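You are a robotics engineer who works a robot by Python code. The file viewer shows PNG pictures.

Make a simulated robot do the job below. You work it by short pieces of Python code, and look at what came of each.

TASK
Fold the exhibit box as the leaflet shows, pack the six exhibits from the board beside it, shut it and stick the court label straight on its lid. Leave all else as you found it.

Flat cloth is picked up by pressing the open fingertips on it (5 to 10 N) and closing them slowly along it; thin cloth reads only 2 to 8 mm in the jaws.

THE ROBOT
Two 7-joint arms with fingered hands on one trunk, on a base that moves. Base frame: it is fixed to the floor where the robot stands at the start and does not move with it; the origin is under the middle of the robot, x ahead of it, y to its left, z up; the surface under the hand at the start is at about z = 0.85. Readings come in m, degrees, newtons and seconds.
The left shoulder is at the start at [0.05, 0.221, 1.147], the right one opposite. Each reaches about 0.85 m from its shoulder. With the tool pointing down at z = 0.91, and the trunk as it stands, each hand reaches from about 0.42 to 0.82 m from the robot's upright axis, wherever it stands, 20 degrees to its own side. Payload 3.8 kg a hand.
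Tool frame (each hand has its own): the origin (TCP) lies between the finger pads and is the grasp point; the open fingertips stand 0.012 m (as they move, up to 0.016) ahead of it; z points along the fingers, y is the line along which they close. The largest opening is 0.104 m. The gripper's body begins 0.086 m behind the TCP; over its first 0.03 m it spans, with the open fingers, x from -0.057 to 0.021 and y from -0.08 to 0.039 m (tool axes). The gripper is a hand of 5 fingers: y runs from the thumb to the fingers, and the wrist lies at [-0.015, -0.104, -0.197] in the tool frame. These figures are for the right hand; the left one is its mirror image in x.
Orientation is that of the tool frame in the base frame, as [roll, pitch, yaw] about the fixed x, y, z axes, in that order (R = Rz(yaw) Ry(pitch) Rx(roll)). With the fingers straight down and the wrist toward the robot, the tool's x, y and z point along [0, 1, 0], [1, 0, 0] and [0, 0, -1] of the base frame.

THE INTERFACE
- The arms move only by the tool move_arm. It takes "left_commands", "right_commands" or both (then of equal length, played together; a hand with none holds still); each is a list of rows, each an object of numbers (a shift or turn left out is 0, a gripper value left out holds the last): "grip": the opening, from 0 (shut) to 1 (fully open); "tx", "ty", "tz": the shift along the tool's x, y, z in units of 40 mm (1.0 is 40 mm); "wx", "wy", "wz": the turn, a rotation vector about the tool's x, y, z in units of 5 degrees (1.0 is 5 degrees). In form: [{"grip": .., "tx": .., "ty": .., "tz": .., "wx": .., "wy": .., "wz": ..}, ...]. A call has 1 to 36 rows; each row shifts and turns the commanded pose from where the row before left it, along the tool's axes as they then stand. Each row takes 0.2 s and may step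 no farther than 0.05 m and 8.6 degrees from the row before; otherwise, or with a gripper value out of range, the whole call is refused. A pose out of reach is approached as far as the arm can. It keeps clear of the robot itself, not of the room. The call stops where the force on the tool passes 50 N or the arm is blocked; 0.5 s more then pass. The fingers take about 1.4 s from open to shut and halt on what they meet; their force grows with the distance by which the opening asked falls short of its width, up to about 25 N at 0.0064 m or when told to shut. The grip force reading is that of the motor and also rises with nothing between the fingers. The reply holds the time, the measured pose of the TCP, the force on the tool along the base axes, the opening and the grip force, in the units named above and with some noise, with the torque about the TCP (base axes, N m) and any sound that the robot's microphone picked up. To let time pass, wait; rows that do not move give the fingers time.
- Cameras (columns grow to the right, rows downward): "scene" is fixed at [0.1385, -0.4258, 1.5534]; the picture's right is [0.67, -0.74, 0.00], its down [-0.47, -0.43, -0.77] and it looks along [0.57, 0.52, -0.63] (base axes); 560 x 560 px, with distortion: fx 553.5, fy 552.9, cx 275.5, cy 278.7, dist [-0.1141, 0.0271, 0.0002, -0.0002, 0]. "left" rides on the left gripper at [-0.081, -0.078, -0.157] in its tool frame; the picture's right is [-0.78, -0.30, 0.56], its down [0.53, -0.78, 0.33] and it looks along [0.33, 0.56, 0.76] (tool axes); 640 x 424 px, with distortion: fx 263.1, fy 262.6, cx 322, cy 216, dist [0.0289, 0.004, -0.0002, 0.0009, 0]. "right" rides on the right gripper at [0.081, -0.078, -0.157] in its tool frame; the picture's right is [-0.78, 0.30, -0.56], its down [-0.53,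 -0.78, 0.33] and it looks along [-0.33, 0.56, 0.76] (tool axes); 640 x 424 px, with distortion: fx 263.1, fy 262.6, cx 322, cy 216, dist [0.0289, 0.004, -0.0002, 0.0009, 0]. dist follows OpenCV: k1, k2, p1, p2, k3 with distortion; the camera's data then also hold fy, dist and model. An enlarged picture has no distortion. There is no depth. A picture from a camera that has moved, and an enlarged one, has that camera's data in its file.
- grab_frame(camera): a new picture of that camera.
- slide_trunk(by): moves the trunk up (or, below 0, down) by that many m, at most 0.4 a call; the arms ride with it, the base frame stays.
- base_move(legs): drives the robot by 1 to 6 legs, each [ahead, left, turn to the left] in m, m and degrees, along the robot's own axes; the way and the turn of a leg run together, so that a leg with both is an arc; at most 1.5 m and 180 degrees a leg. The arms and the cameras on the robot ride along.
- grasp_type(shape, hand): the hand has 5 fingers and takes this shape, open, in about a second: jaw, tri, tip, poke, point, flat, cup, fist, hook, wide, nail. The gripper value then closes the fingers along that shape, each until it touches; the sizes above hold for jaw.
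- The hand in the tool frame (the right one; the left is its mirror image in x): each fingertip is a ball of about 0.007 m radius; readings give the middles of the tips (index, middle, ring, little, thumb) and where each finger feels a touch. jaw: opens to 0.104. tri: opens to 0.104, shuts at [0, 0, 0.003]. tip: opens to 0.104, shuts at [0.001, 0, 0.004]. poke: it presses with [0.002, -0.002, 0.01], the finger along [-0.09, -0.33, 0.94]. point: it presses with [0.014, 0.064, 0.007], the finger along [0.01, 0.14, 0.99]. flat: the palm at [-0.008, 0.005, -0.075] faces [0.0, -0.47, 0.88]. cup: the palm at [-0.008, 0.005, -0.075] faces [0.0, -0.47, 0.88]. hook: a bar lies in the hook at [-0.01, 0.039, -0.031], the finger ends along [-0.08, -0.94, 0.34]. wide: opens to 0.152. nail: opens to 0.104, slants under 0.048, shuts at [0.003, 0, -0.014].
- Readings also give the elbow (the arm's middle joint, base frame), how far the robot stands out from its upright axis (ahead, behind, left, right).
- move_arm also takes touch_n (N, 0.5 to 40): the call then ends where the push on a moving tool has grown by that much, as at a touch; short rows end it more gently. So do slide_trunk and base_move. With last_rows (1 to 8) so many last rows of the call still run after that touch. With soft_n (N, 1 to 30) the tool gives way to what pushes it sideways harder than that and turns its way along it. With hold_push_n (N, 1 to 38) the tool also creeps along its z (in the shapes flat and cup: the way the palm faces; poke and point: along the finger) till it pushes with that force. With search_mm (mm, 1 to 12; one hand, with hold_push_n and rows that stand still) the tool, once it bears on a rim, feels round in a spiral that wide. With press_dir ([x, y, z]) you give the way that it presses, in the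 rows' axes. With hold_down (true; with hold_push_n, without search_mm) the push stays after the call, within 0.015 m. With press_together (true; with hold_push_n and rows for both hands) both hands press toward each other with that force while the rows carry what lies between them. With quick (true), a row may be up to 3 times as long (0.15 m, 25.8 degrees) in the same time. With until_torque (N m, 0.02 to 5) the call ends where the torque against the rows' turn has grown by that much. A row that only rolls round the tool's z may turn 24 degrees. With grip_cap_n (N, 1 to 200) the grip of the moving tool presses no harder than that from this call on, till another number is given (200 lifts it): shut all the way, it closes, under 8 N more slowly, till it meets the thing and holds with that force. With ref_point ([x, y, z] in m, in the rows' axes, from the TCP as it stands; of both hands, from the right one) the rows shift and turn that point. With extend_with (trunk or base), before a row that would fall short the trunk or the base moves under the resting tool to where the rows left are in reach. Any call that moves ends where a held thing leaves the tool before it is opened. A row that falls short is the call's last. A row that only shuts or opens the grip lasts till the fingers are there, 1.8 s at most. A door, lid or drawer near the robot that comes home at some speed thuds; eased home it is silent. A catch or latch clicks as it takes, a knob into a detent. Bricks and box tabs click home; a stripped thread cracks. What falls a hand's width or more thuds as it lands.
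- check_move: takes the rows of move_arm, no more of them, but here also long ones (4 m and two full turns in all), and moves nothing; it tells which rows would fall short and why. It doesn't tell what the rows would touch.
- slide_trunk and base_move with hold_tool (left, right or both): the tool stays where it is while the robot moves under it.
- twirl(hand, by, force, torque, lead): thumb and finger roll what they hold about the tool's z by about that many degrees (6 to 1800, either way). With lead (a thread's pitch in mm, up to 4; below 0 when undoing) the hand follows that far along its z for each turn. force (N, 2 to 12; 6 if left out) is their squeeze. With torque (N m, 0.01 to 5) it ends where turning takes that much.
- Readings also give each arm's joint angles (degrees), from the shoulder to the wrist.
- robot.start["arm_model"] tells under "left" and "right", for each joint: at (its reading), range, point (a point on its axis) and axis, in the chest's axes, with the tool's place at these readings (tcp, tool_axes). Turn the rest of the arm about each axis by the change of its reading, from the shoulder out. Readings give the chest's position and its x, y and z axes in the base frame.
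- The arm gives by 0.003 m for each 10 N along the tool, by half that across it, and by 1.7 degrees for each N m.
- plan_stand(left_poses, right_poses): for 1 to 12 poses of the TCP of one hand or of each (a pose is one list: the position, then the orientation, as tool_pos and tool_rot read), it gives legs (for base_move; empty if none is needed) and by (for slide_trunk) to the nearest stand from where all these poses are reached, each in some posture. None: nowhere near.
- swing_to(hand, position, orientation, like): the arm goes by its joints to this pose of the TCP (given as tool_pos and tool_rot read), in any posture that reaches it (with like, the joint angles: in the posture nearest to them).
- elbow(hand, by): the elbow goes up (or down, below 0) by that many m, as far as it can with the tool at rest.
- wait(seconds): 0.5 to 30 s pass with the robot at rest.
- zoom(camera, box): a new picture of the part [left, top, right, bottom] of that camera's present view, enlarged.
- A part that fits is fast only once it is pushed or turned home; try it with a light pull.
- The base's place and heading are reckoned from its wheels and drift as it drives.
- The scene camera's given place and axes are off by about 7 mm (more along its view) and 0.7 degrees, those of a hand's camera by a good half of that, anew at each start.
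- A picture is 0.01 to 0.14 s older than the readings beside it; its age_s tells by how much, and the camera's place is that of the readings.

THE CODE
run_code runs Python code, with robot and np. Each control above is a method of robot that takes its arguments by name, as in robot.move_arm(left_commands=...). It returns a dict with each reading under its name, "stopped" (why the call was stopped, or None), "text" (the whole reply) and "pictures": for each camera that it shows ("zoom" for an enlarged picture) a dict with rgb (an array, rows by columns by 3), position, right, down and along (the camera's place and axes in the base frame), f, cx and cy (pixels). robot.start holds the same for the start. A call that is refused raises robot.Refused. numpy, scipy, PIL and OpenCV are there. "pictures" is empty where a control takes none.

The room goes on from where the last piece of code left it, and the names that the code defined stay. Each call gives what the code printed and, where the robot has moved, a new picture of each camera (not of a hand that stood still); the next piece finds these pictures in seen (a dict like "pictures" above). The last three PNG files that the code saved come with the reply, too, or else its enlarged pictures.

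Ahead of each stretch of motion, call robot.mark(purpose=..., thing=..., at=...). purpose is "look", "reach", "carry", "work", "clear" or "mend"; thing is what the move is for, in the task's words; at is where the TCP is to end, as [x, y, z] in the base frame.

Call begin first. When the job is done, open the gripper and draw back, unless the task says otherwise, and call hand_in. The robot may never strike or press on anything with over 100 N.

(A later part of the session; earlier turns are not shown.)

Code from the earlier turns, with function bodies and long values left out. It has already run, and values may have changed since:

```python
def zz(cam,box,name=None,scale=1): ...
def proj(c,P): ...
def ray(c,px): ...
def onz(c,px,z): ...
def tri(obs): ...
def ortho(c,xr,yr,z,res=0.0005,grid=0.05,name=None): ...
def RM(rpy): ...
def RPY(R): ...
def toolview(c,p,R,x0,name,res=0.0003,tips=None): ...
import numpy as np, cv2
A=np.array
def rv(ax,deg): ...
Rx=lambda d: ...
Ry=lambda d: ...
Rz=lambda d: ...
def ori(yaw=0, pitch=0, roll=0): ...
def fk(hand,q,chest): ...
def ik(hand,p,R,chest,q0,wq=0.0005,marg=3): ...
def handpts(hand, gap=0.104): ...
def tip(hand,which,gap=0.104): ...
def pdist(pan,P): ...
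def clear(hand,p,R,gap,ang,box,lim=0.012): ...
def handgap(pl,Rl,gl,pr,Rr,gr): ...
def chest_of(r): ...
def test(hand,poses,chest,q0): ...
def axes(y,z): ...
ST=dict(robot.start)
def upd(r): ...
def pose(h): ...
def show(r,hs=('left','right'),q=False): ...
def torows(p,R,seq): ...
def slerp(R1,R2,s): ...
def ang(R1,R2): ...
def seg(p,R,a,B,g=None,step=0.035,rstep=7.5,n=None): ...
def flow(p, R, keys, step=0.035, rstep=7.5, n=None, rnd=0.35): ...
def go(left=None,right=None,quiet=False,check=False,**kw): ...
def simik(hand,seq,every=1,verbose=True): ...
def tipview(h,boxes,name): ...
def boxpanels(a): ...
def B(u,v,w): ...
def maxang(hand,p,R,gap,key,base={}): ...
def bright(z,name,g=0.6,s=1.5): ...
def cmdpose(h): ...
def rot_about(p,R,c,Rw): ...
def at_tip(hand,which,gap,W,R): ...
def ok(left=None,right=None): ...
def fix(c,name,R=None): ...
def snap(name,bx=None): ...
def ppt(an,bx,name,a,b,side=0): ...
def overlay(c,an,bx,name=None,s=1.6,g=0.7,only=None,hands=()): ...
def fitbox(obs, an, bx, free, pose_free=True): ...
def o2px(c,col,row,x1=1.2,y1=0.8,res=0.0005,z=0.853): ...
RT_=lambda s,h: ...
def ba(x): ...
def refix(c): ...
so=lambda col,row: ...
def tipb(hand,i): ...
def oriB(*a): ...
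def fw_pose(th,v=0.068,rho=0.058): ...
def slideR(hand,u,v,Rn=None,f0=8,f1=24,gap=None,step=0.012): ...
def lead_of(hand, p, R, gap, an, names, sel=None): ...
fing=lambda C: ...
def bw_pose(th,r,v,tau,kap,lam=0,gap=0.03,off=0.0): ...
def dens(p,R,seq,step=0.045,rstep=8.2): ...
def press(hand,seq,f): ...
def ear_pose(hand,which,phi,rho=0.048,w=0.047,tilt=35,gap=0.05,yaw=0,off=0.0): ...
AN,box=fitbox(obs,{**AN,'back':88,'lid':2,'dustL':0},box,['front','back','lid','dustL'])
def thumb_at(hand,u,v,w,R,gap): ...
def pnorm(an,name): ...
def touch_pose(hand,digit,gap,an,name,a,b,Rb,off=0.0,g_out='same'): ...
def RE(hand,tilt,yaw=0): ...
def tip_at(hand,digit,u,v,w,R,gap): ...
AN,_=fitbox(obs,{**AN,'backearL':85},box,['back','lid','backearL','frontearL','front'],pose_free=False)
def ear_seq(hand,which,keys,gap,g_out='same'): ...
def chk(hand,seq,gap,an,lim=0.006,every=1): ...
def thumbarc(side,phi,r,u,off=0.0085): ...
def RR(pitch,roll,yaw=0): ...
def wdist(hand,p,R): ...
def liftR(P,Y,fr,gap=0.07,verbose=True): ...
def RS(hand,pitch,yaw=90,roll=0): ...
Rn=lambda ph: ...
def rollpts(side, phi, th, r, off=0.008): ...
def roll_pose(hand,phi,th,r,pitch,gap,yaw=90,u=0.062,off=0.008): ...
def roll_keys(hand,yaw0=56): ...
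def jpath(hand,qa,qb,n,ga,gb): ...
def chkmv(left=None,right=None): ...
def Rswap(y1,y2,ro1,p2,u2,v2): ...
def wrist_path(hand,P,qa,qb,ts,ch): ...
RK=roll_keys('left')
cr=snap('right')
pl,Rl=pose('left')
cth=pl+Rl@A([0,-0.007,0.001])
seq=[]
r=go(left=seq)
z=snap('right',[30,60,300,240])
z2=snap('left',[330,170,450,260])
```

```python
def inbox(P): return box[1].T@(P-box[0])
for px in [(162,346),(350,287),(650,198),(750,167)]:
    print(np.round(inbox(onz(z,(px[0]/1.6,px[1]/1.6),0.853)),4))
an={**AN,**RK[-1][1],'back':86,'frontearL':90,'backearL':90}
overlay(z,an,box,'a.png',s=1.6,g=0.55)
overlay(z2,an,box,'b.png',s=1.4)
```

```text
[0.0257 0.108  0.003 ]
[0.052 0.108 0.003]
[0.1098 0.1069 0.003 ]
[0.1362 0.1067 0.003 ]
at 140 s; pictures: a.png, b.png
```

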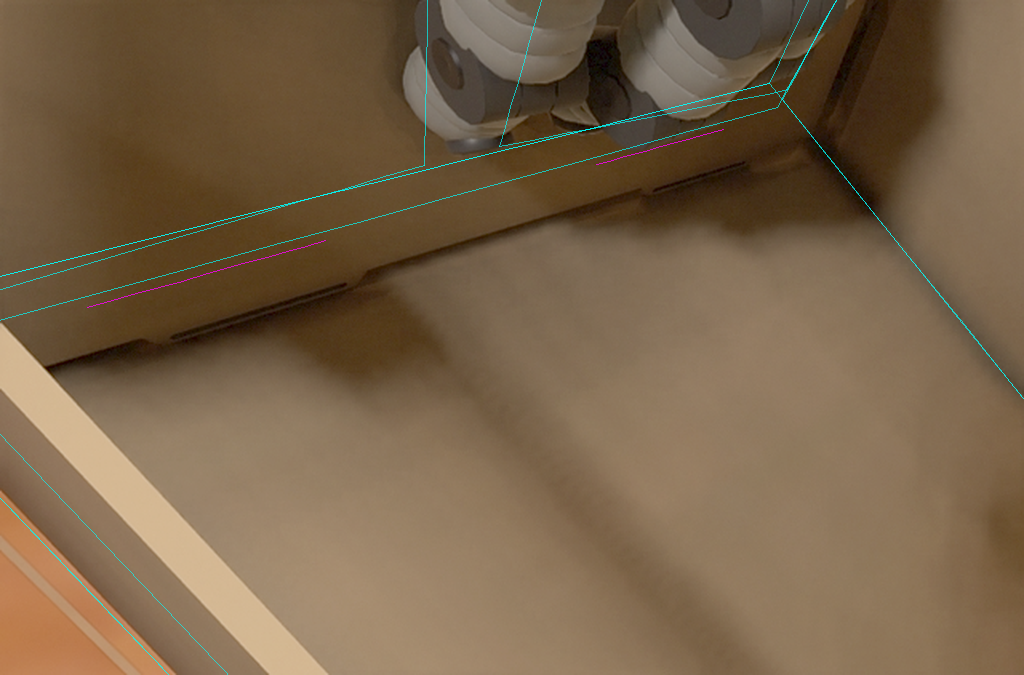

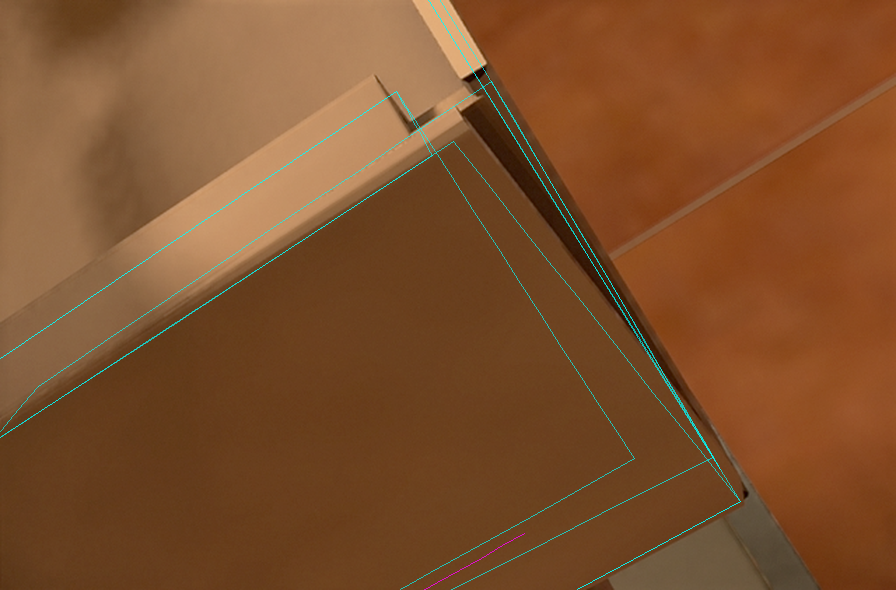

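```python
pl,Rl=pose('left');cth=pl+Rl@A([0,-0.004,0.001])
seq=[]
for a,d in ((2,0.001),(4,0.002),(6,0.003),(6,0.003)):
    pp,RRp=rot_about(pl,Rl,cth,box[1]@Rx(-a)@box[1].T);seq.append((pp+box[1]@A([0,d,0]),RRp,None))
r=go(left=seq);print(r['text'][:300]);print([l for l in r['text'].split('\n') if 'click' in l or 'sound' in l or 'hear' in l])
z=snap('right',[30,60,300,240]); overlay(z,an,box,'a.png',s=1.6,g=0.55)
z2=snap('left',[330,150,450,240]); overlay(z2,an,box,'b.png',s=1.4)
print([np.round(tipb('left',i),4) for i in range(5)])
```

```text
t 142.3 stopped: None [('left_touch', [[-0.0041, 0.0084, 0.0027], [0.0102, 0.0093, 0.0018], [0.0273, 0.0092, -0.003], [0.0435, 0.0136, -0.0132], [-0.0015, -0.0002, 0.0024]]), ('right_touch', [None, None, None, None, [0.0035, -0.0231, 0.012]])]
  left [0.5193, 0.7789, 0.8932] [162.6, 0.6, -1.5] F [-2.1, -2.5, -1.2] T [0.21, 0.13, -0.34] gap 0.0134 gf 24.9 
  right [0.5296, 0.6147, 0.8671] [176.9, -0.2, 109.5] F [0.9, -1.1, 18.6] T [-0.06, 0.41, 0.01] gap 0.0245 gf 0.0 
  >> ["left joints allow a turn about the tool's z of: [120.0, -210.0]"]
    left off aim [ 1.7 -0.8  1.2] 0.5
time_s: 142.3
left_tool_pos: [0.5193, 0.7789, 0.8932]
left_tool_rot: [162.6, 0.6, -1.5]
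left_force: [-2.1, -2.5, -1.2]
left_ft_torque: [0.21, 0.13, -0.34]
left_finger_gap: 0.0134
left_gripper_force: 24.9
left_shape: jaw
left_fingertips: [[-0.0056, 0.0135, 0.0033], [0.0111, 0.0145, 0.0027], [0.0276, 
[]
[array([0.0682, 0.1128, 0.0441]), array([0.0849, 0.1119, 0.0448]), array([0.1015, 0.1125, 0.0478]), array([0.1172, 0.1139, 0.0594]), array([0.0734, 0.1318, 0.0414])]
at 142 s; pictures: scene, left, a.png, b.png
```

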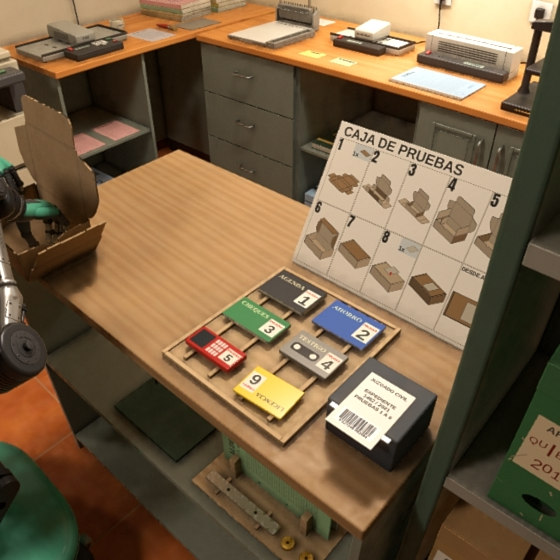

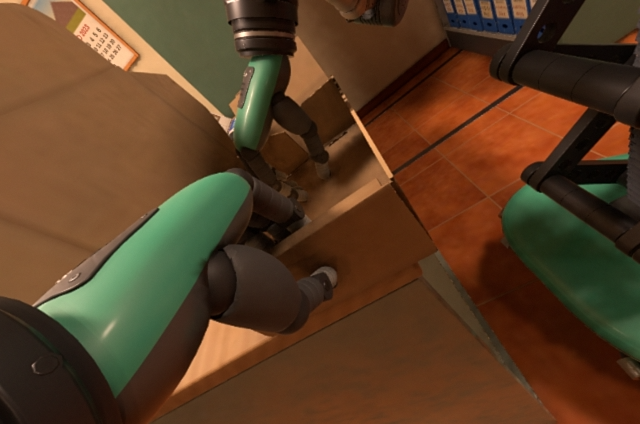

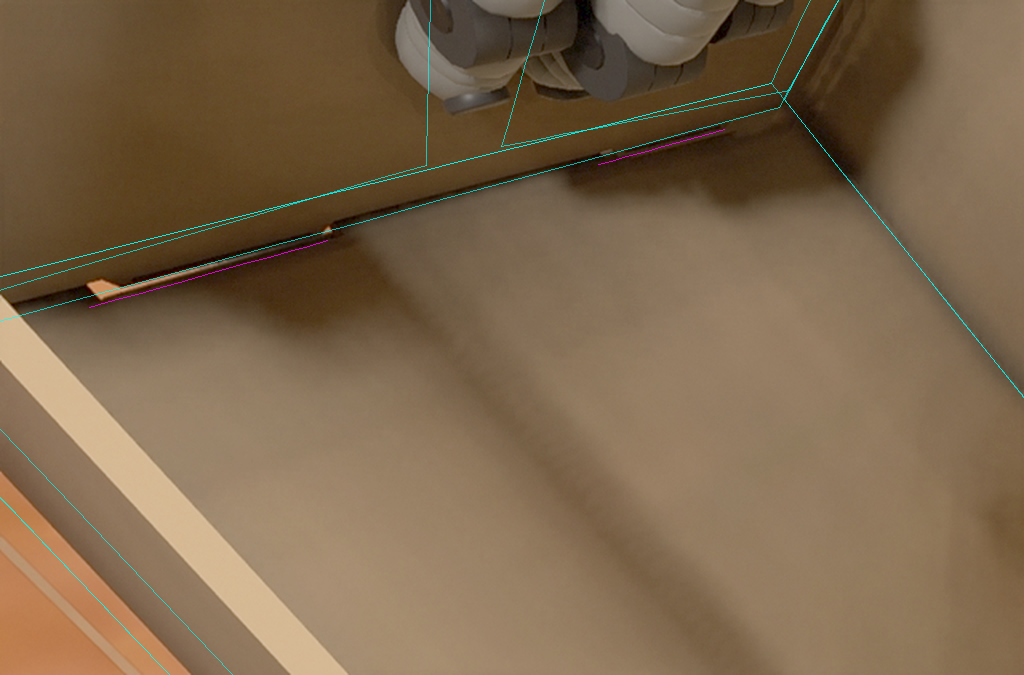

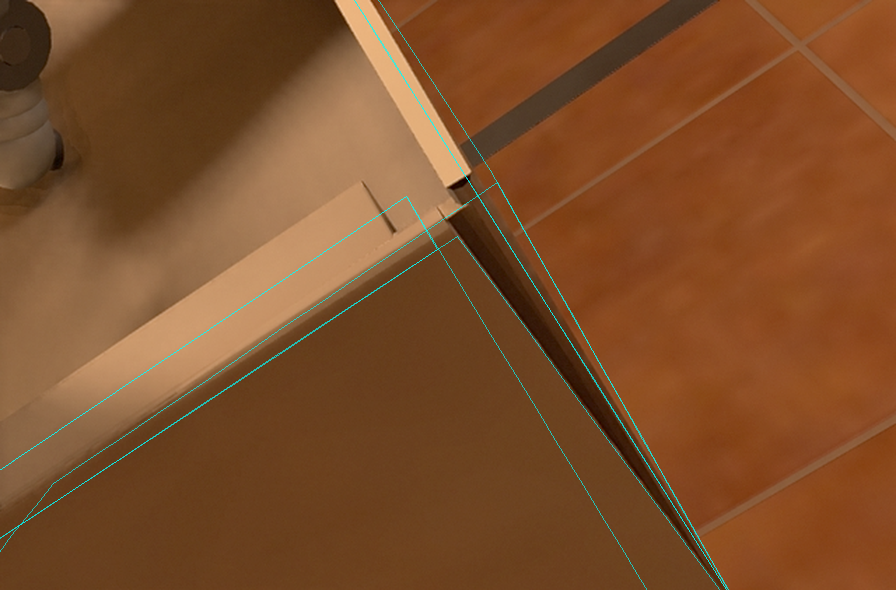

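```python
pl,Rl=pose('left');cth=pl+Rl@A([0,0.002,0.001])
seq=[]
for a in (4,8,12,16,17):
    pp,RRp=rot_about(pl,Rl,cth,box[1]@Rx(a)@box[1].T);seq.append((pp+A([0,0,-0.001*a/17]),RRp,None))
r=go(left=seq);print([k for k in r.keys()]);print([l for l in r['text'].split('\n') if 'click' in l or 'sound' in l or 'hear' in l])
z=snap('right',[30,60,300,240]); overlay(z,an,box,'a.png',s=1.6,g=0.55);bright(z,'c.png',0.5,1.6)
z2=snap('left',[330,170,450,260]); overlay(z2,an,box,'b.png',s=1.4)
print([np.round(tipb('left',i),4) for i in range(5)])
```

```text
t 144.5 stopped: None [('left_touch', [[-0.0053, 0.0081, 0.0035], [0.0111, 0.0085, 0.003], [0.0273, 0.0081, -0.001], [0.0428, 0.0085, -0.0123], [-0.0007, -0.0019, 0.0008]]), ('right_touch', [None, None, None, None, [0.0037, -0.0237, 0.0117]])]
  left [0.5173, 0.7779, 0.8947] [179.3, 0.2, -1.0] F [2.1, 1.3, 0.8] T [-0.01, -0.01, -0.08] gap 0.0106 gf 24.8 
  right [0.5296, 0.6152, 0.8669] [176.9, -0.2, 109.5] F [0.4, -0.1, 18.5] T [-0.08, 0.43, 0.03] gap 0.0249 gf 0.1 
  >> ["left joints allow a turn about the tool's z of: [140.0, -130.0]"]
    left off aim [-2.  -0.8  1.9] 0.7
['stopped', 'text', 'time_s', 'left_tool_pos', 'left_tool_rot', 'left_force', 'left_ft_torque', 'left_finger_gap', 'left_gripper_force', 'left_shape', 'left_fingertips', 'left_touch', 'left_joint angles', 'left_elbow', 'right_tool_pos', 'right_tool_rot', 'right_force', 'right_still pressing with', 'right_ft_torque', 'right_finger_gap', 'right_gripper_force', 'right_shape', 'right_fingertips', 'right_touch', 'right_joint angles', 'right_elbow', "left joints allow a turn about the tool's z of", 'trunk travel left (down, up)', 'robot x, y, heading', 'stands out', 'chest position', 'chest axes', 'pictures']
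[]
[array([0.067 , 0.1127, 0.0418]), array([0.0831, 0.1127, 0.0417]), array([0.0986, 0.1115, 0.0462]), array([0.1145, 0.1127, 0.0567]), array([0.0714, 0.1322, 0.0438])]
at 145 s; pictures: scene, left, a.png, c.png, b.png
```

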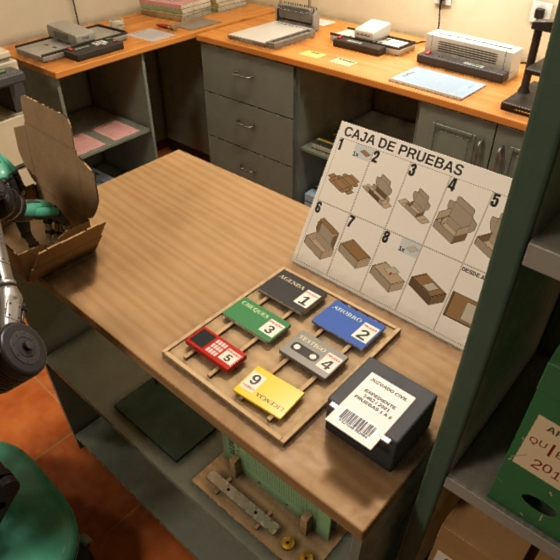

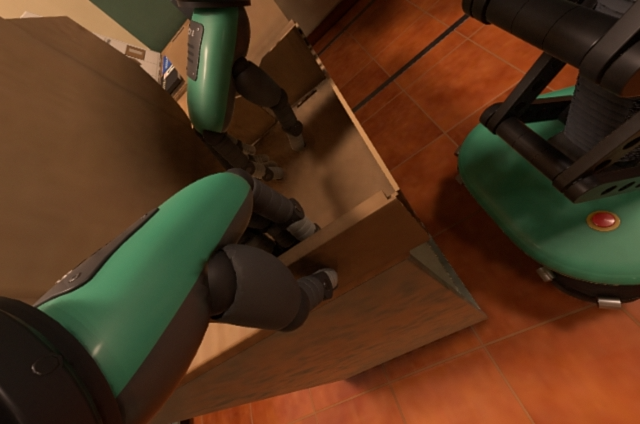

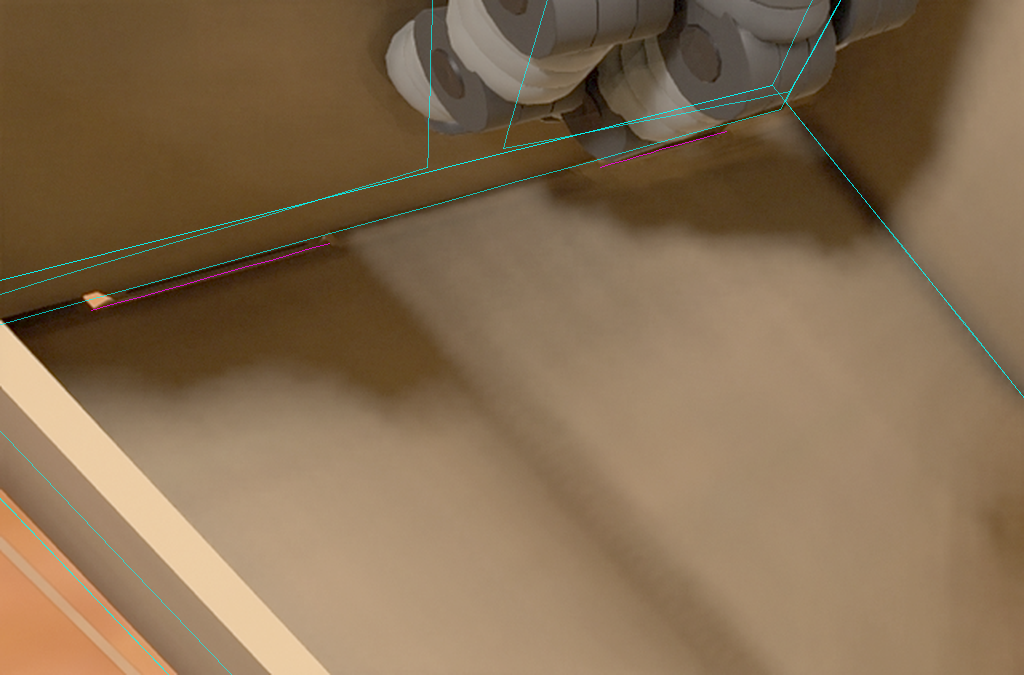

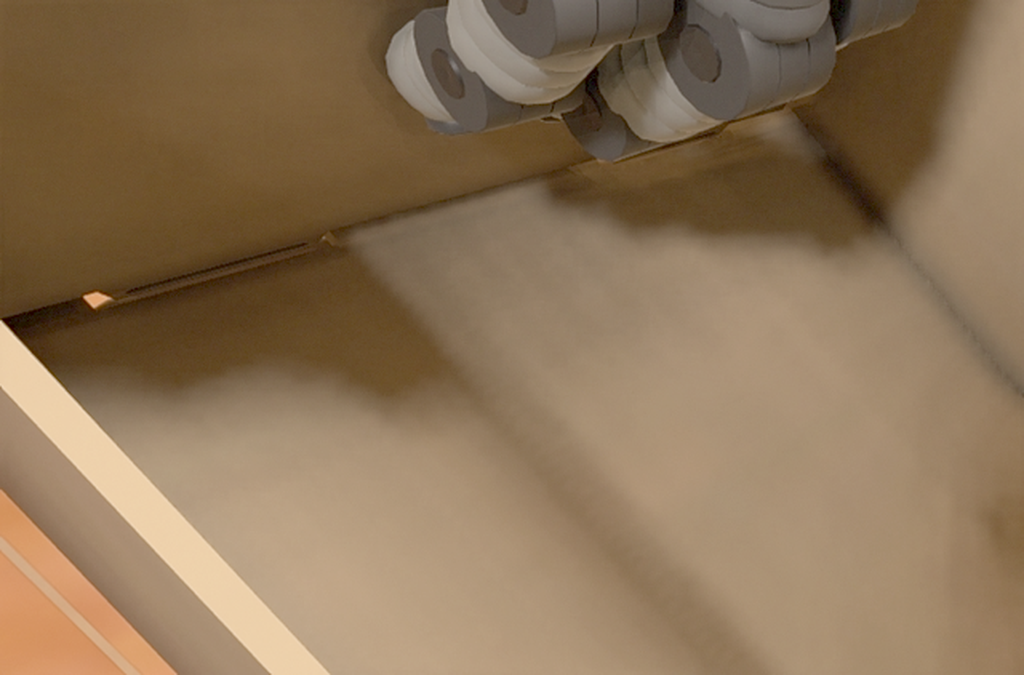

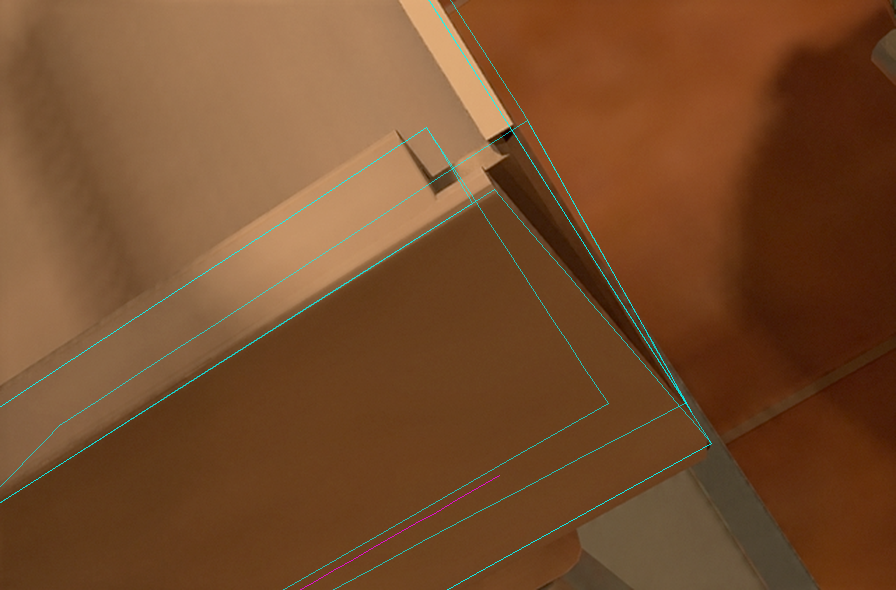

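```python
z3=snap('right',[45,110,135,170]); bright(z3,'a.png',0.45,1.6)
z4=snap('left',[270,80,330,125]); bright(z4,'b.png',0.45,1.6)
print(r['text'])
```

```text
time_s: 144.5
left_tool_pos: [0.5173, 0.7779, 0.8947]
left_tool_rot: [179.3, 0.2, -1.0]
left_force: [2.1, 1.3, 0.8]
left_ft_torque: [-0.01, -0.01, -0.08]
left_finger_gap: 0.0106
left_gripper_force: 24.8
left_shape: jaw
left_fingertips: [[-0.0049, 0.0129, 0.0031], [0.0112, 0.0129, 0.0031], [0.0266, 0.0142, -0.0014], [0.0425, 0.0131, -0.012], [-0.0005, -0.0066, 0.0008]]
left_touch: [[-0.0053, 0.0081, 0.0035], [0.0111, 0.0085, 0.003], [0.0273, 0.0081, -0.001], [0.0428, 0.0085, -0.0123], [-0.0007, -0.0019, 0.0008]]
left_joint angles: [37.2, 53.0, -23.4, 106.2, 94.2, -88.7, -56.8]
left_elbow: [0.2469, 1.0139, 1.0]
right_tool_pos: [0.5296, 0.6152, 0.8669]
right_tool_rot: [176.9, -0.2, 109.5]
right_force: [0.4, -0.1, 18.5]
right_still pressing with: 18
right_ft_torque: [-0.08, 0.43, 0.03]
right_finger_gap: 0.0249
right_gripper_force: 0.1
right_shape: jaw
right_fingertips: [[0.0063, 0.0188, 0.0043], [-0.0105, 0.0187, 0.0045], [-0.0271, 0.0207, -0.0002], [-0.0434, 0.0224, -0.0116], [0.0, -0.0193, 0.0031]]
right_touch: [-, -, -, -, [0.0037, -0.0237, 0.0117]]
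right_joint angles: [39.6, 13.5, -52.4, 115.7, 10.4, -90.5, 39.4]
right_elbow: [0.2933, 0.302, 0.907]
left joints allow a turn about the tool's z of: [140.0, -130.0]
trunk travel left (down, up): [-0.226, 0.23]
robot x, y, heading: [0.08, 0.5668, -0.5]
stands out: [0.511, 0.332, 0.527, 0.342]
chest position: [0.0891, 0.5697, 1.1544]
chest axes: [[0.9904, -0.0093, -0.1378], [0.0093, 1.0, -0.0002], [0.1378, -0.0011, 0.9905]]
at 145 s; pictures: a.png, b.png
```

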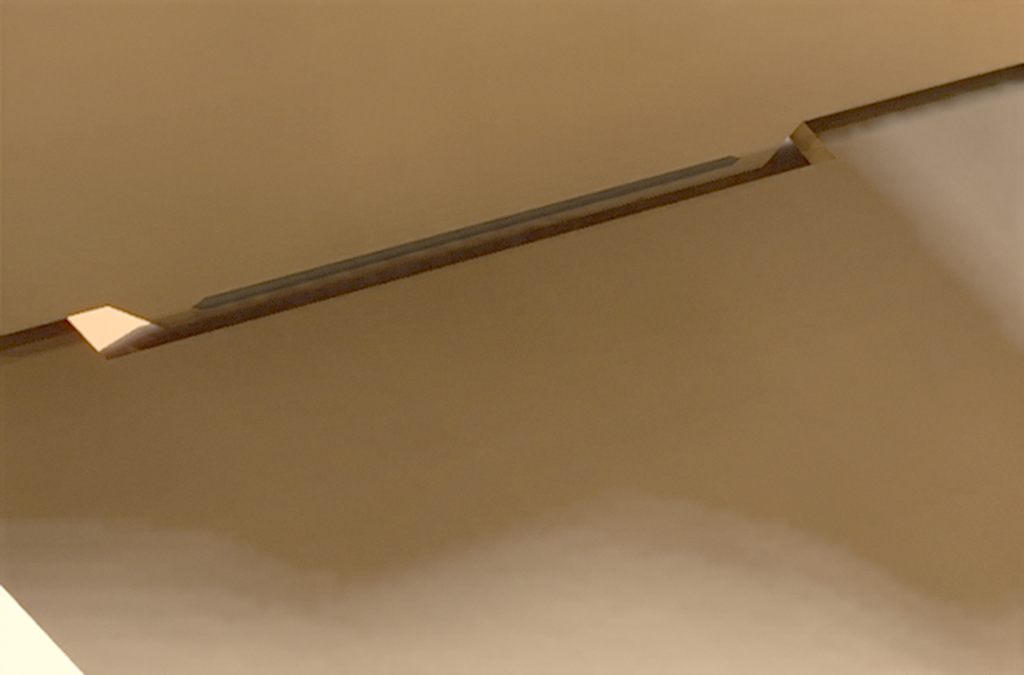

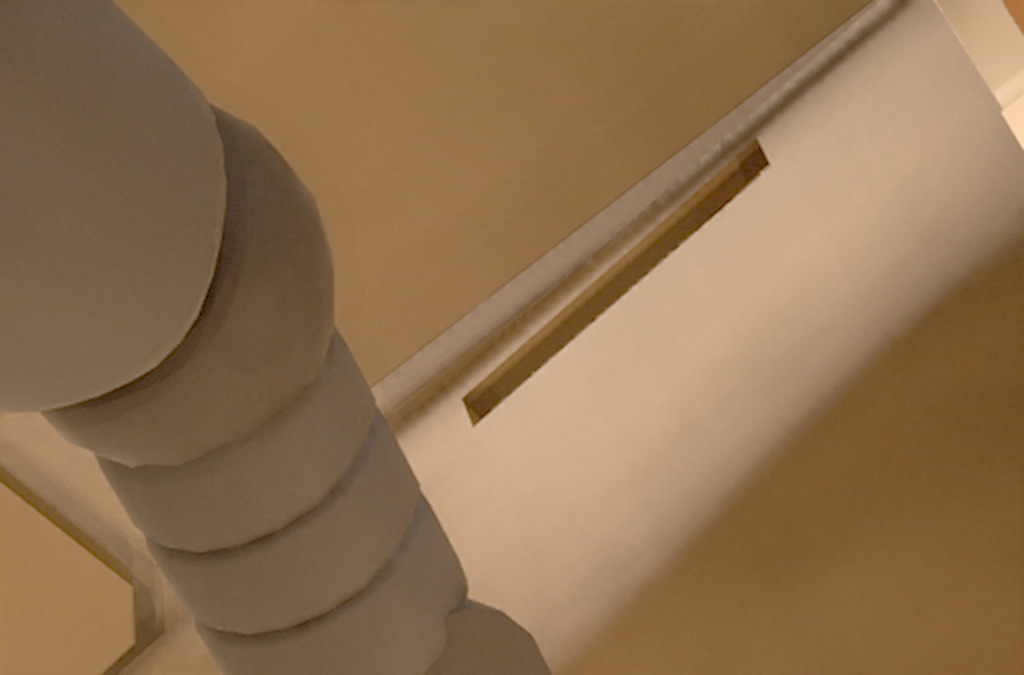

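```python
for nm,px in [('rim',(107,360)),('rim',(830,160)),('tabbot',(160,327)),('tabbot',(762,168)),('walledge',(105,306)),('walledge',(806,121)),('walledge',(1000,70)),('barb',(195,306)),('barb',(738,158))]:
    print(nm,np.round(inbox(onz(z3,(px[0]/1.6,px[1]/1.6),0.853)),4))
print(inbox(z3['position']))
for nm,px in [('near',(473,426)),('near',(770,164)),('far',(463,399)),('far',(757,140))]:
    print(nm,np.round(inbox(onz(z4,(px[0]/1.6,px[1]/1.6),0.853)),4))
```

```text
rim [0.0225 0.1163 0.003 ]
rim [0.055 0.116 0.003]
tabbot [0.0251 0.1171 0.003 ]
tabbot [0.0519 0.1166 0.003 ]
walledge [0.024  0.1188 0.003 ]
walledge [0.0554 0.1185 0.003 ]
walledge [0.0659 0.1183 0.003 ]
barb [0.0268 0.1176 0.003 ]
barb [0.0513 0.1175 0.003 ]
[-0.0183  0.0147  0.1698]
near [ 0.0525 -0.1101  0.003 ]
near [ 0.0199 -0.11    0.003 ]
far [ 0.0524 -0.1142  0.003 ]
far [ 0.0199 -0.1139  0.003 ]
at 145 s; pictures: none, as the robot has not moved
```

```python
pl,Rl=pose('left');cth=pl+Rl@A([0,-0.007,0.001])
seq=[]
for a in (3,6,8,8):
    pp,RRp=rot_about(pl,Rl,cth,box[1]@Rx(a)@box[1].T);seq.append((pp,RRp,None))
r=go(left=seq,hold_push_n=9);print([l for l in r['text'].split('\n') if 'click' in l or 'sound' in l or 'hear' in l]);print([k for k in r.keys() if not k.startswith(('left_','right_'))])
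z3=snap('right',[45,110,135,170]); bright(z3,'a.png',0.45,1.6)
z2=snap('left',[330,170,450,260]); overlay(z2,an,box,'b.png',s=1.4)
print([np.round(tipb('left',i),4) for i in range(5)])
```

```text
t 145.5 stopped: None [('left_touch', [[-0.0047, 0.008, 0.0023], [0.0103, 0.0075, 0.004], [0.0274, 0.0072, -0.0008], [0.0427, 0.0059, -0.0121], [-0.0007, -0.0021, 0.0009]]), ('right_touch', [None, None, None, None, [0.004, -0.0223, 0.0122]]), ('heard', 'click, click')]
  left [0.518, 0.7778, 0.8936] [-173.0, 0.1, -1.1] F [-0.6, 1.0, 9.4] T [-0.11, 0.01, -0.12] gap 0.0107 gf 24.9 
  right [0.5287, 0.6149, 0.8653] [176.8, -0.1, 109.4] F [1.1, 0.1, 16.3] T [-0.08, 0.38, 0.03] gap 0.0262 gf 0.0 
  >> ["left joints allow a turn about the tool's z of: [140.0, -120.0]", 'heard: click, click']
    left off aim [ 0.7 -0.  -0.1] 0.3
['heard: click, click']
['stopped', 'text', 'time_s', "left joints allow a turn about the tool's z of", 'trunk travel left (down, up)', 'robot x, y, heading', 'stands out', 'chest position', 'chest axes', 'heard', 'pictures']
[array([0.0677, 0.1131, 0.039 ]), array([0.0838, 0.1131, 0.0389]), array([0.0996, 0.1123, 0.0451]), array([0.1161, 0.1131, 0.0553]), array([0.0722, 0.1322, 0.0436])]
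at 146 s; pictures: scene, left, a.png, b.png
```

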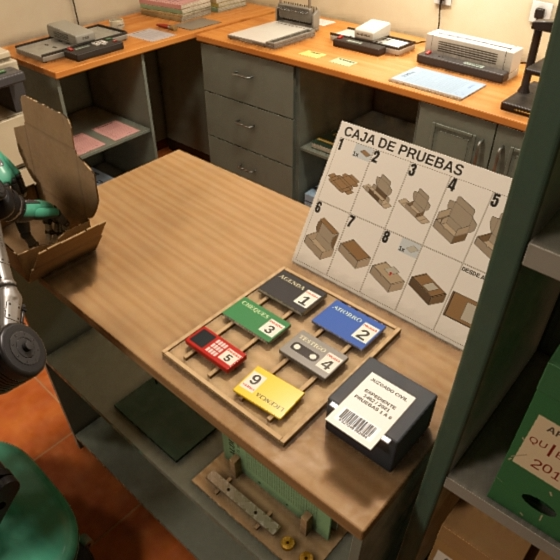

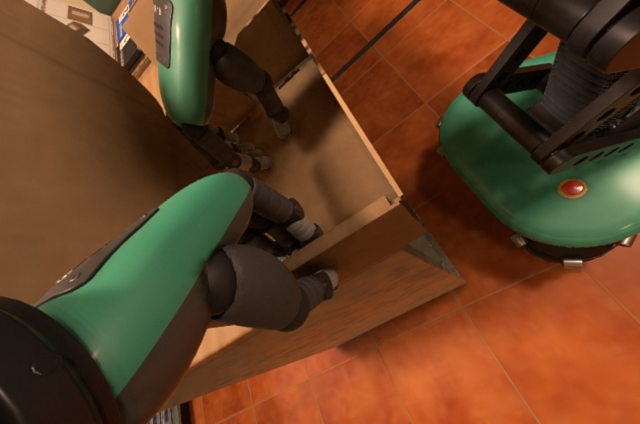

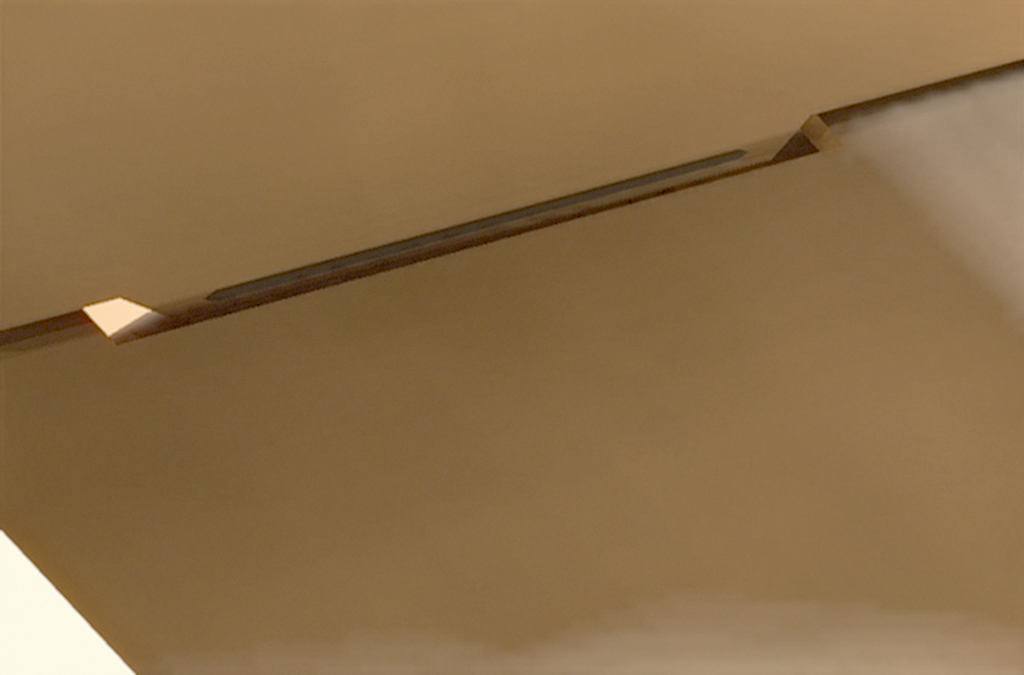

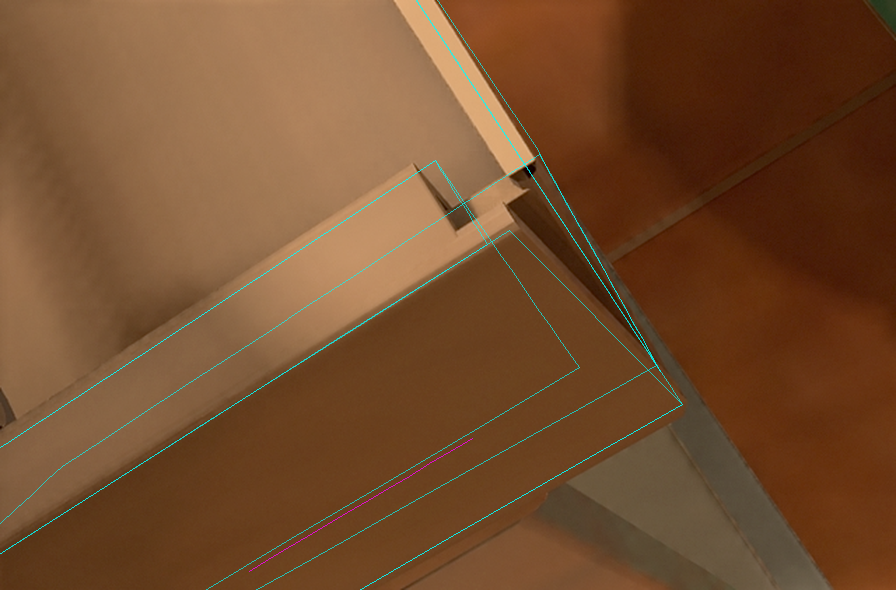

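```python
box=(box[0]+box[1]@A([0,0.0018,0]),box[1])
AN.update(sideL=90,spineL=90,innerL=90,frontearL=90,backearL=90,back=86,front=87)
c=snap('scene',[0,150,130,300]); overlay(c,AN,box,'a.png',s=1.4)
cl=snap('left',[200,20,400,150]); overlay(cl,AN,box,'b.png',s=1.6)
CH=chest_of(ST)
pr,Rr_=pose('right')
K=[(56,3,0.052,50,0.07,78),(66,6,0.052,48,0.07,83),(78,8,0.052,46,0.07,87),(90,12,0.052,45,0.07,90),
   (90,30,0.05,45,0.07,90),(90,50,0.047,45,0.07,90),(90,70,0.043,44,0.068,90),(90,90,0.04,41,0.062,90),(90,110,0.037,34,0.052,90),(90,130,0.036,24,0.042,90),(90,148,0.036,13,0.031,90),(90,162,0.036,4,0.02,90)]
RKr=[roll_pose('right',phi,th,r_,pi,g,y,u=0.066) for phi,th,r_,pi,g,y in K]
kr=[(B(0.086,-0.04,0.075),oriB(23,5),0.025),
    (B(0.08,-0.095,0.14),RS('right',14,38),0.04),
    (B(0.072,-0.19,0.15),RS('right',30,58),0.06),
    tip_at('right','index',0.064,-0.245,0.135,RS('right',46,72),0.07),
    tip_at('right','index',0.065,-0.232,0.098,RS('right',52,76),0.07)]
sr=flow(pr,Rr_,kr,step=0.035)
lp=(*pose('left'),0.01)
for i,s in enumerate(sr):print(i,np.round(inbox(s[0]),3),round(float(wdist('right',*s[:2])),3),clear('right',*s,AN,box,0.008),round(float(handgap(*lp,*s)),3))
for s,a in RKr:print(a['sideR'],2*a['spineR'],np.round(inbox(s[0]+s[1]@tip('right','thumb',s[2])),3),round(float(wdist('right',*s[:2])),3),clear('right',*s,{**AN,**a},box,0.004))
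print(chkmv(right=sr+[s for s,a in RKr]))
simik('right',sr+[s for s,a in RKr],3)
```

```text
0 [ 0.086 -0.04   0.049] 0.404 {} 0.088
1 [ 0.085 -0.046  0.081] 0.39 {} 0.094
2 [ 0.083 -0.067  0.107] 0.367 {} 0.114
3 [ 0.081 -0.089  0.13 ] 0.349 {} 0.136
4 [ 0.078 -0.114  0.142] 0.335 {} 0.156
5 [ 0.076 -0.141  0.145] 0.329 {} 0.181
6 [ 0.074 -0.168  0.148] 0.333 {} 0.208
7 [ 0.071 -0.196  0.144] 0.345 {'innerR': (4, (0, -42, 2))} 0.232
8 [ 0.067 -0.226  0.132] 0.367 {} 0.26
9 [ 0.063 -0.256  0.118] 0.396 {} 0.29
10 [ 0.061 -0.273  0.098] 0.428 {} 0.309
11 [ 0.064 -0.261  0.067] 0.457 {} 0.3
56 3.0 [ 0.06  -0.259  0.045] 0.448 {'innerR': (0, (6, 42, 4))}
66 6.0 [ 0.065 -0.239  0.06 ] 0.453 {'innerR': (0, (6, 42, 4))}
78 8.0 [ 0.069 -0.213  0.072] 0.457 {'innerR': (0, (6, 42, 4))}
90 12.0 [ 0.072 -0.182  0.076] 0.462 {'innerR': (0, (-11, 42, 4))}
90 30.0 [ 0.072 -0.166  0.071] 0.462 {'innerR': (0, (-11, 42, 4))}
90 50.0 [ 0.072 -0.152  0.059] 0.464 {'innerR': (0, (-11, 42, 4))}
90 70.0 [ 0.072 -0.143  0.047] 0.467 {'innerR': (0, (-11, 41, 4))}
90 90.0 [ 0.072 -0.138  0.039] 0.467 {'sideR': (4, (0, -38, 2)), 'innerR': (0, (-11, 38, 4))}
90 110.0 [ 0.072 -0.136  0.038] 0.462 {'frontearR': (3, (0, -33, 2)), 'sideR': (2, (0, -33, 2)), 'innerR': (0, (-11, 33, 4))}
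90 130.0 [ 0.072 -0.136  0.039] 0.455 {'frontearR': (3, (0, -28, 2)), 'sideR': (3, (0, -28, 2)), 'innerR': (0, (-11, 28, 4))}
90 148.0 [ 0.072 -0.135  0.041] 0.452 {'frontearR': (2, (0, -23, 2)), 'sideR': (2, (0, -23, 2)), 'innerR': (0, (-11, 23, 4))}
90 162.0 [ 0.072 -0.132  0.042] 0.452 {'frontearR': (-1, (0, -17, 2)), 'sideR': (-2, (0, -17, 2)), 'innerR': (0, (-11, 17, 4))}
every row is in reach
0 [ 49.  18. -57. 118.  19. -92.  45.] err 0.000 0.0 [0.32 0.28 0.95]
3 [ 55.  36. -49. 131.  39. -80.  36.] err 0.000 0.0 [0.32 0.19 0.99]
6 [ 35.  63. -27. 135.  72. -45.   3.] err 0.000 0.0 [0.21 0.09 1.03]
9 [  2.  42.  10. 121. 110. -63. -56.] err 0.000 0.0 [0.13 0.15 0.93]
12 [  7.  32.   5. 108. 115. -73. -71.] err 0.000 0.0 [0.15 0.19 0.9 ]
15 [ 25.  31. -12. 106. 110. -75. -63.] err 0.000 0.0 [0.22 0.2  0.91]
18 [ 25.  29. -19. 104. 106. -70. -65.] err 0.000 0.0 [0.23 0.21 0.91]
21 [ 37.  35. -32. 107.  93. -70. -51.] err 0.000 0.0 [0.26 0.19 0.94]
23 [ 54.  37. -49. 108.  84. -75. -35.] err 0.000 0.0 [0.31 0.19 0.99]
at 146 s; pictures: scene, a.png, b.png
```

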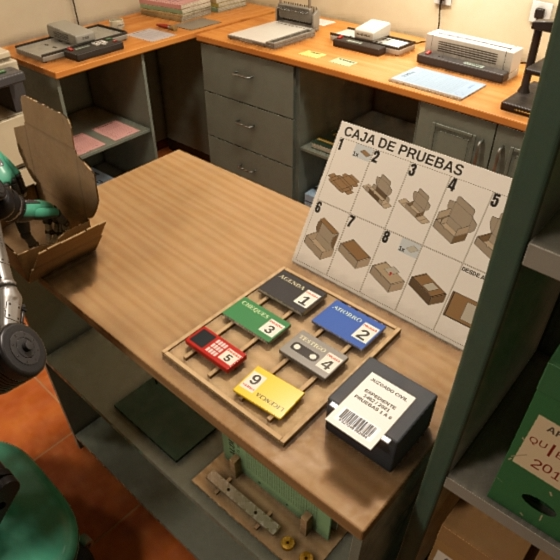

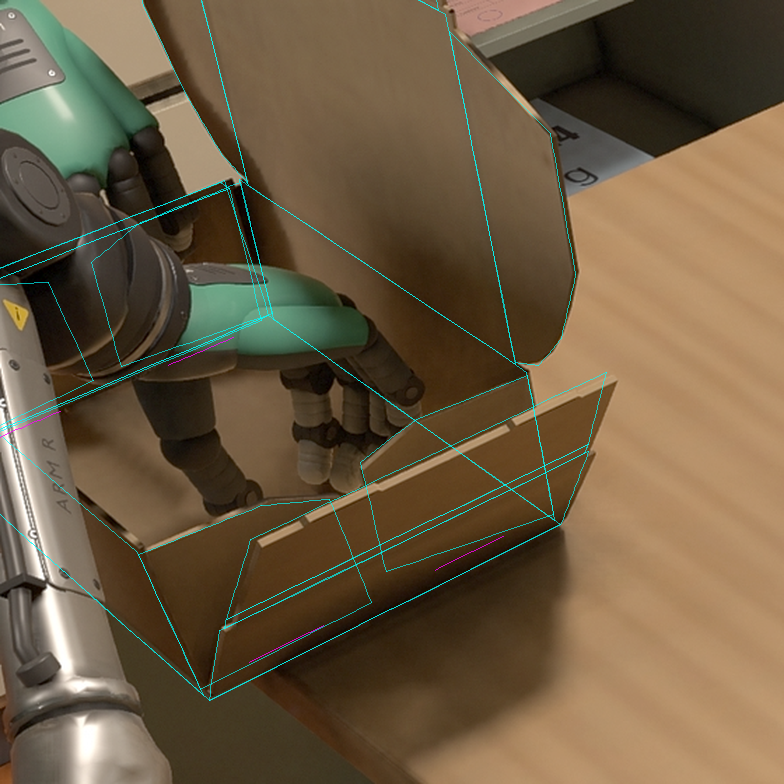

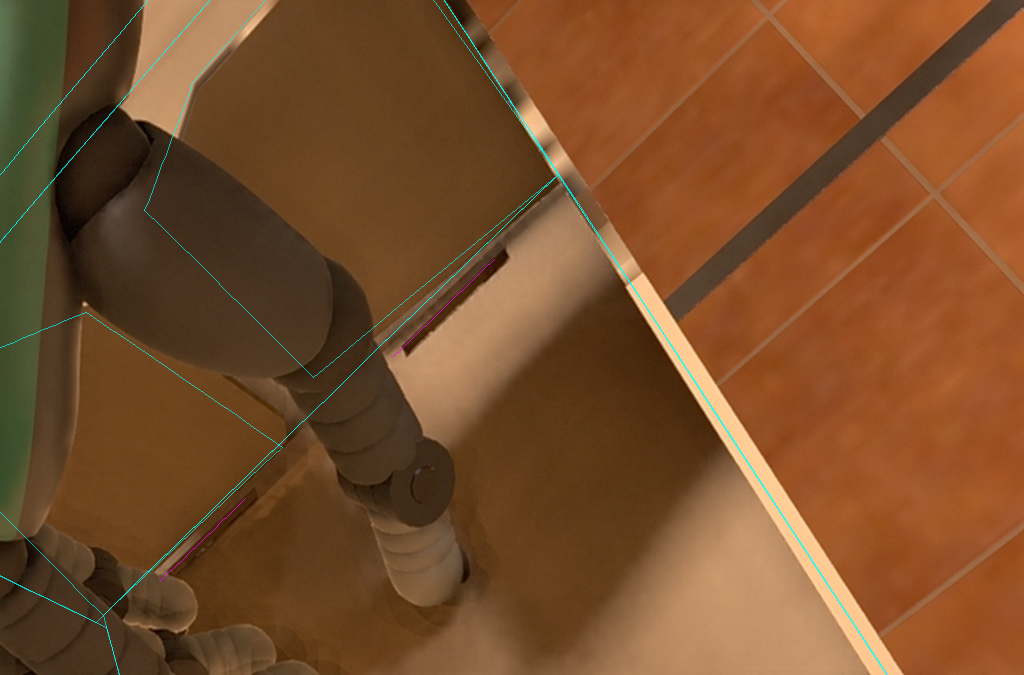

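```python
kr[2]=(B(0.072,-0.19,0.16),)+kr[2][1:]
sr=flow(pr,Rr_,kr,step=0.035)
robot.mark(purpose='reach',thing='right inner wall of the exhibit box',at=sr[-1][0].tolist())
r=go(right=sr,quiet=True);print(r['stopped'])
pr,Rr_=pose('right')
seq=dens(pr,Rr_,[(s[0],s[1],None) for s,a in RKr[:7]]+[RKr[7][0]],step=0.03)
robot.mark(purpose='work',thing='right inner wall of the exhibit box',at=seq[-1][0].tolist())
r=go(right=seq)
an={**AN,**RKr[7][1],'frontearR':90}
c=snap('scene',[0,110,200,330]); overlay(c,an,box,'a.png',s=1.2)
cl=snap('left'); overlay(cl,an,box,'c.png',s=1.6)
cr=snap('right'); overlay(cr,an,box,'b.png',s=1.6)
print([np.round(tipb('right',i),4) for i in range(5)])
```

```text
None
t 151.4 stopped: None [('left_touch', [[-0.0065, 0.0073, 0.003], [0.0106, 0.008, 0.0039], [0.0268, 0.0072, 0.0013], [0.0434, 0.006, -0.0117], [-0.0009, -0.0019, 0.0011]]), ('right_touch', [[0.0066, 0.0292, 0.0078], [-0.0139, 0.0323, 0.0095], None, None, [0.0006, -0.0215, 0.0064]])]
  left [0.5185, 0.7777, 0.8935] [-172.9, 0.3, -1.1] F [-1.8, 2.9, 9.4] T [-0.11, 0.0, -0.13] gap 0.0094 gf 25.1 
  right [0.5127, 0.5431, 0.9155] [138.8, -0.5, 179.0] F [0.9, -3.5, -0.5] T [0.01, 0.01, 0.0] gap 0.0485 gf 0.0 
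  >> ["right joints allow a turn about the tool's z of: [140.0, -140.0]"]
    right off aim [-0.4 -0.9 -0.1] 0.5
[array([ 0.0665, -0.0843,  0.084 ]), array([ 0.083 , -0.0833,  0.0855]), array([ 0.0988, -0.0839,  0.0895]), array([ 0.1142, -0.0895,  0.101 ]), array([ 0.0715, -0.1279,  0.0474])]
at 152 s; pictures: scene, right, a.png, c.png, b.png
```

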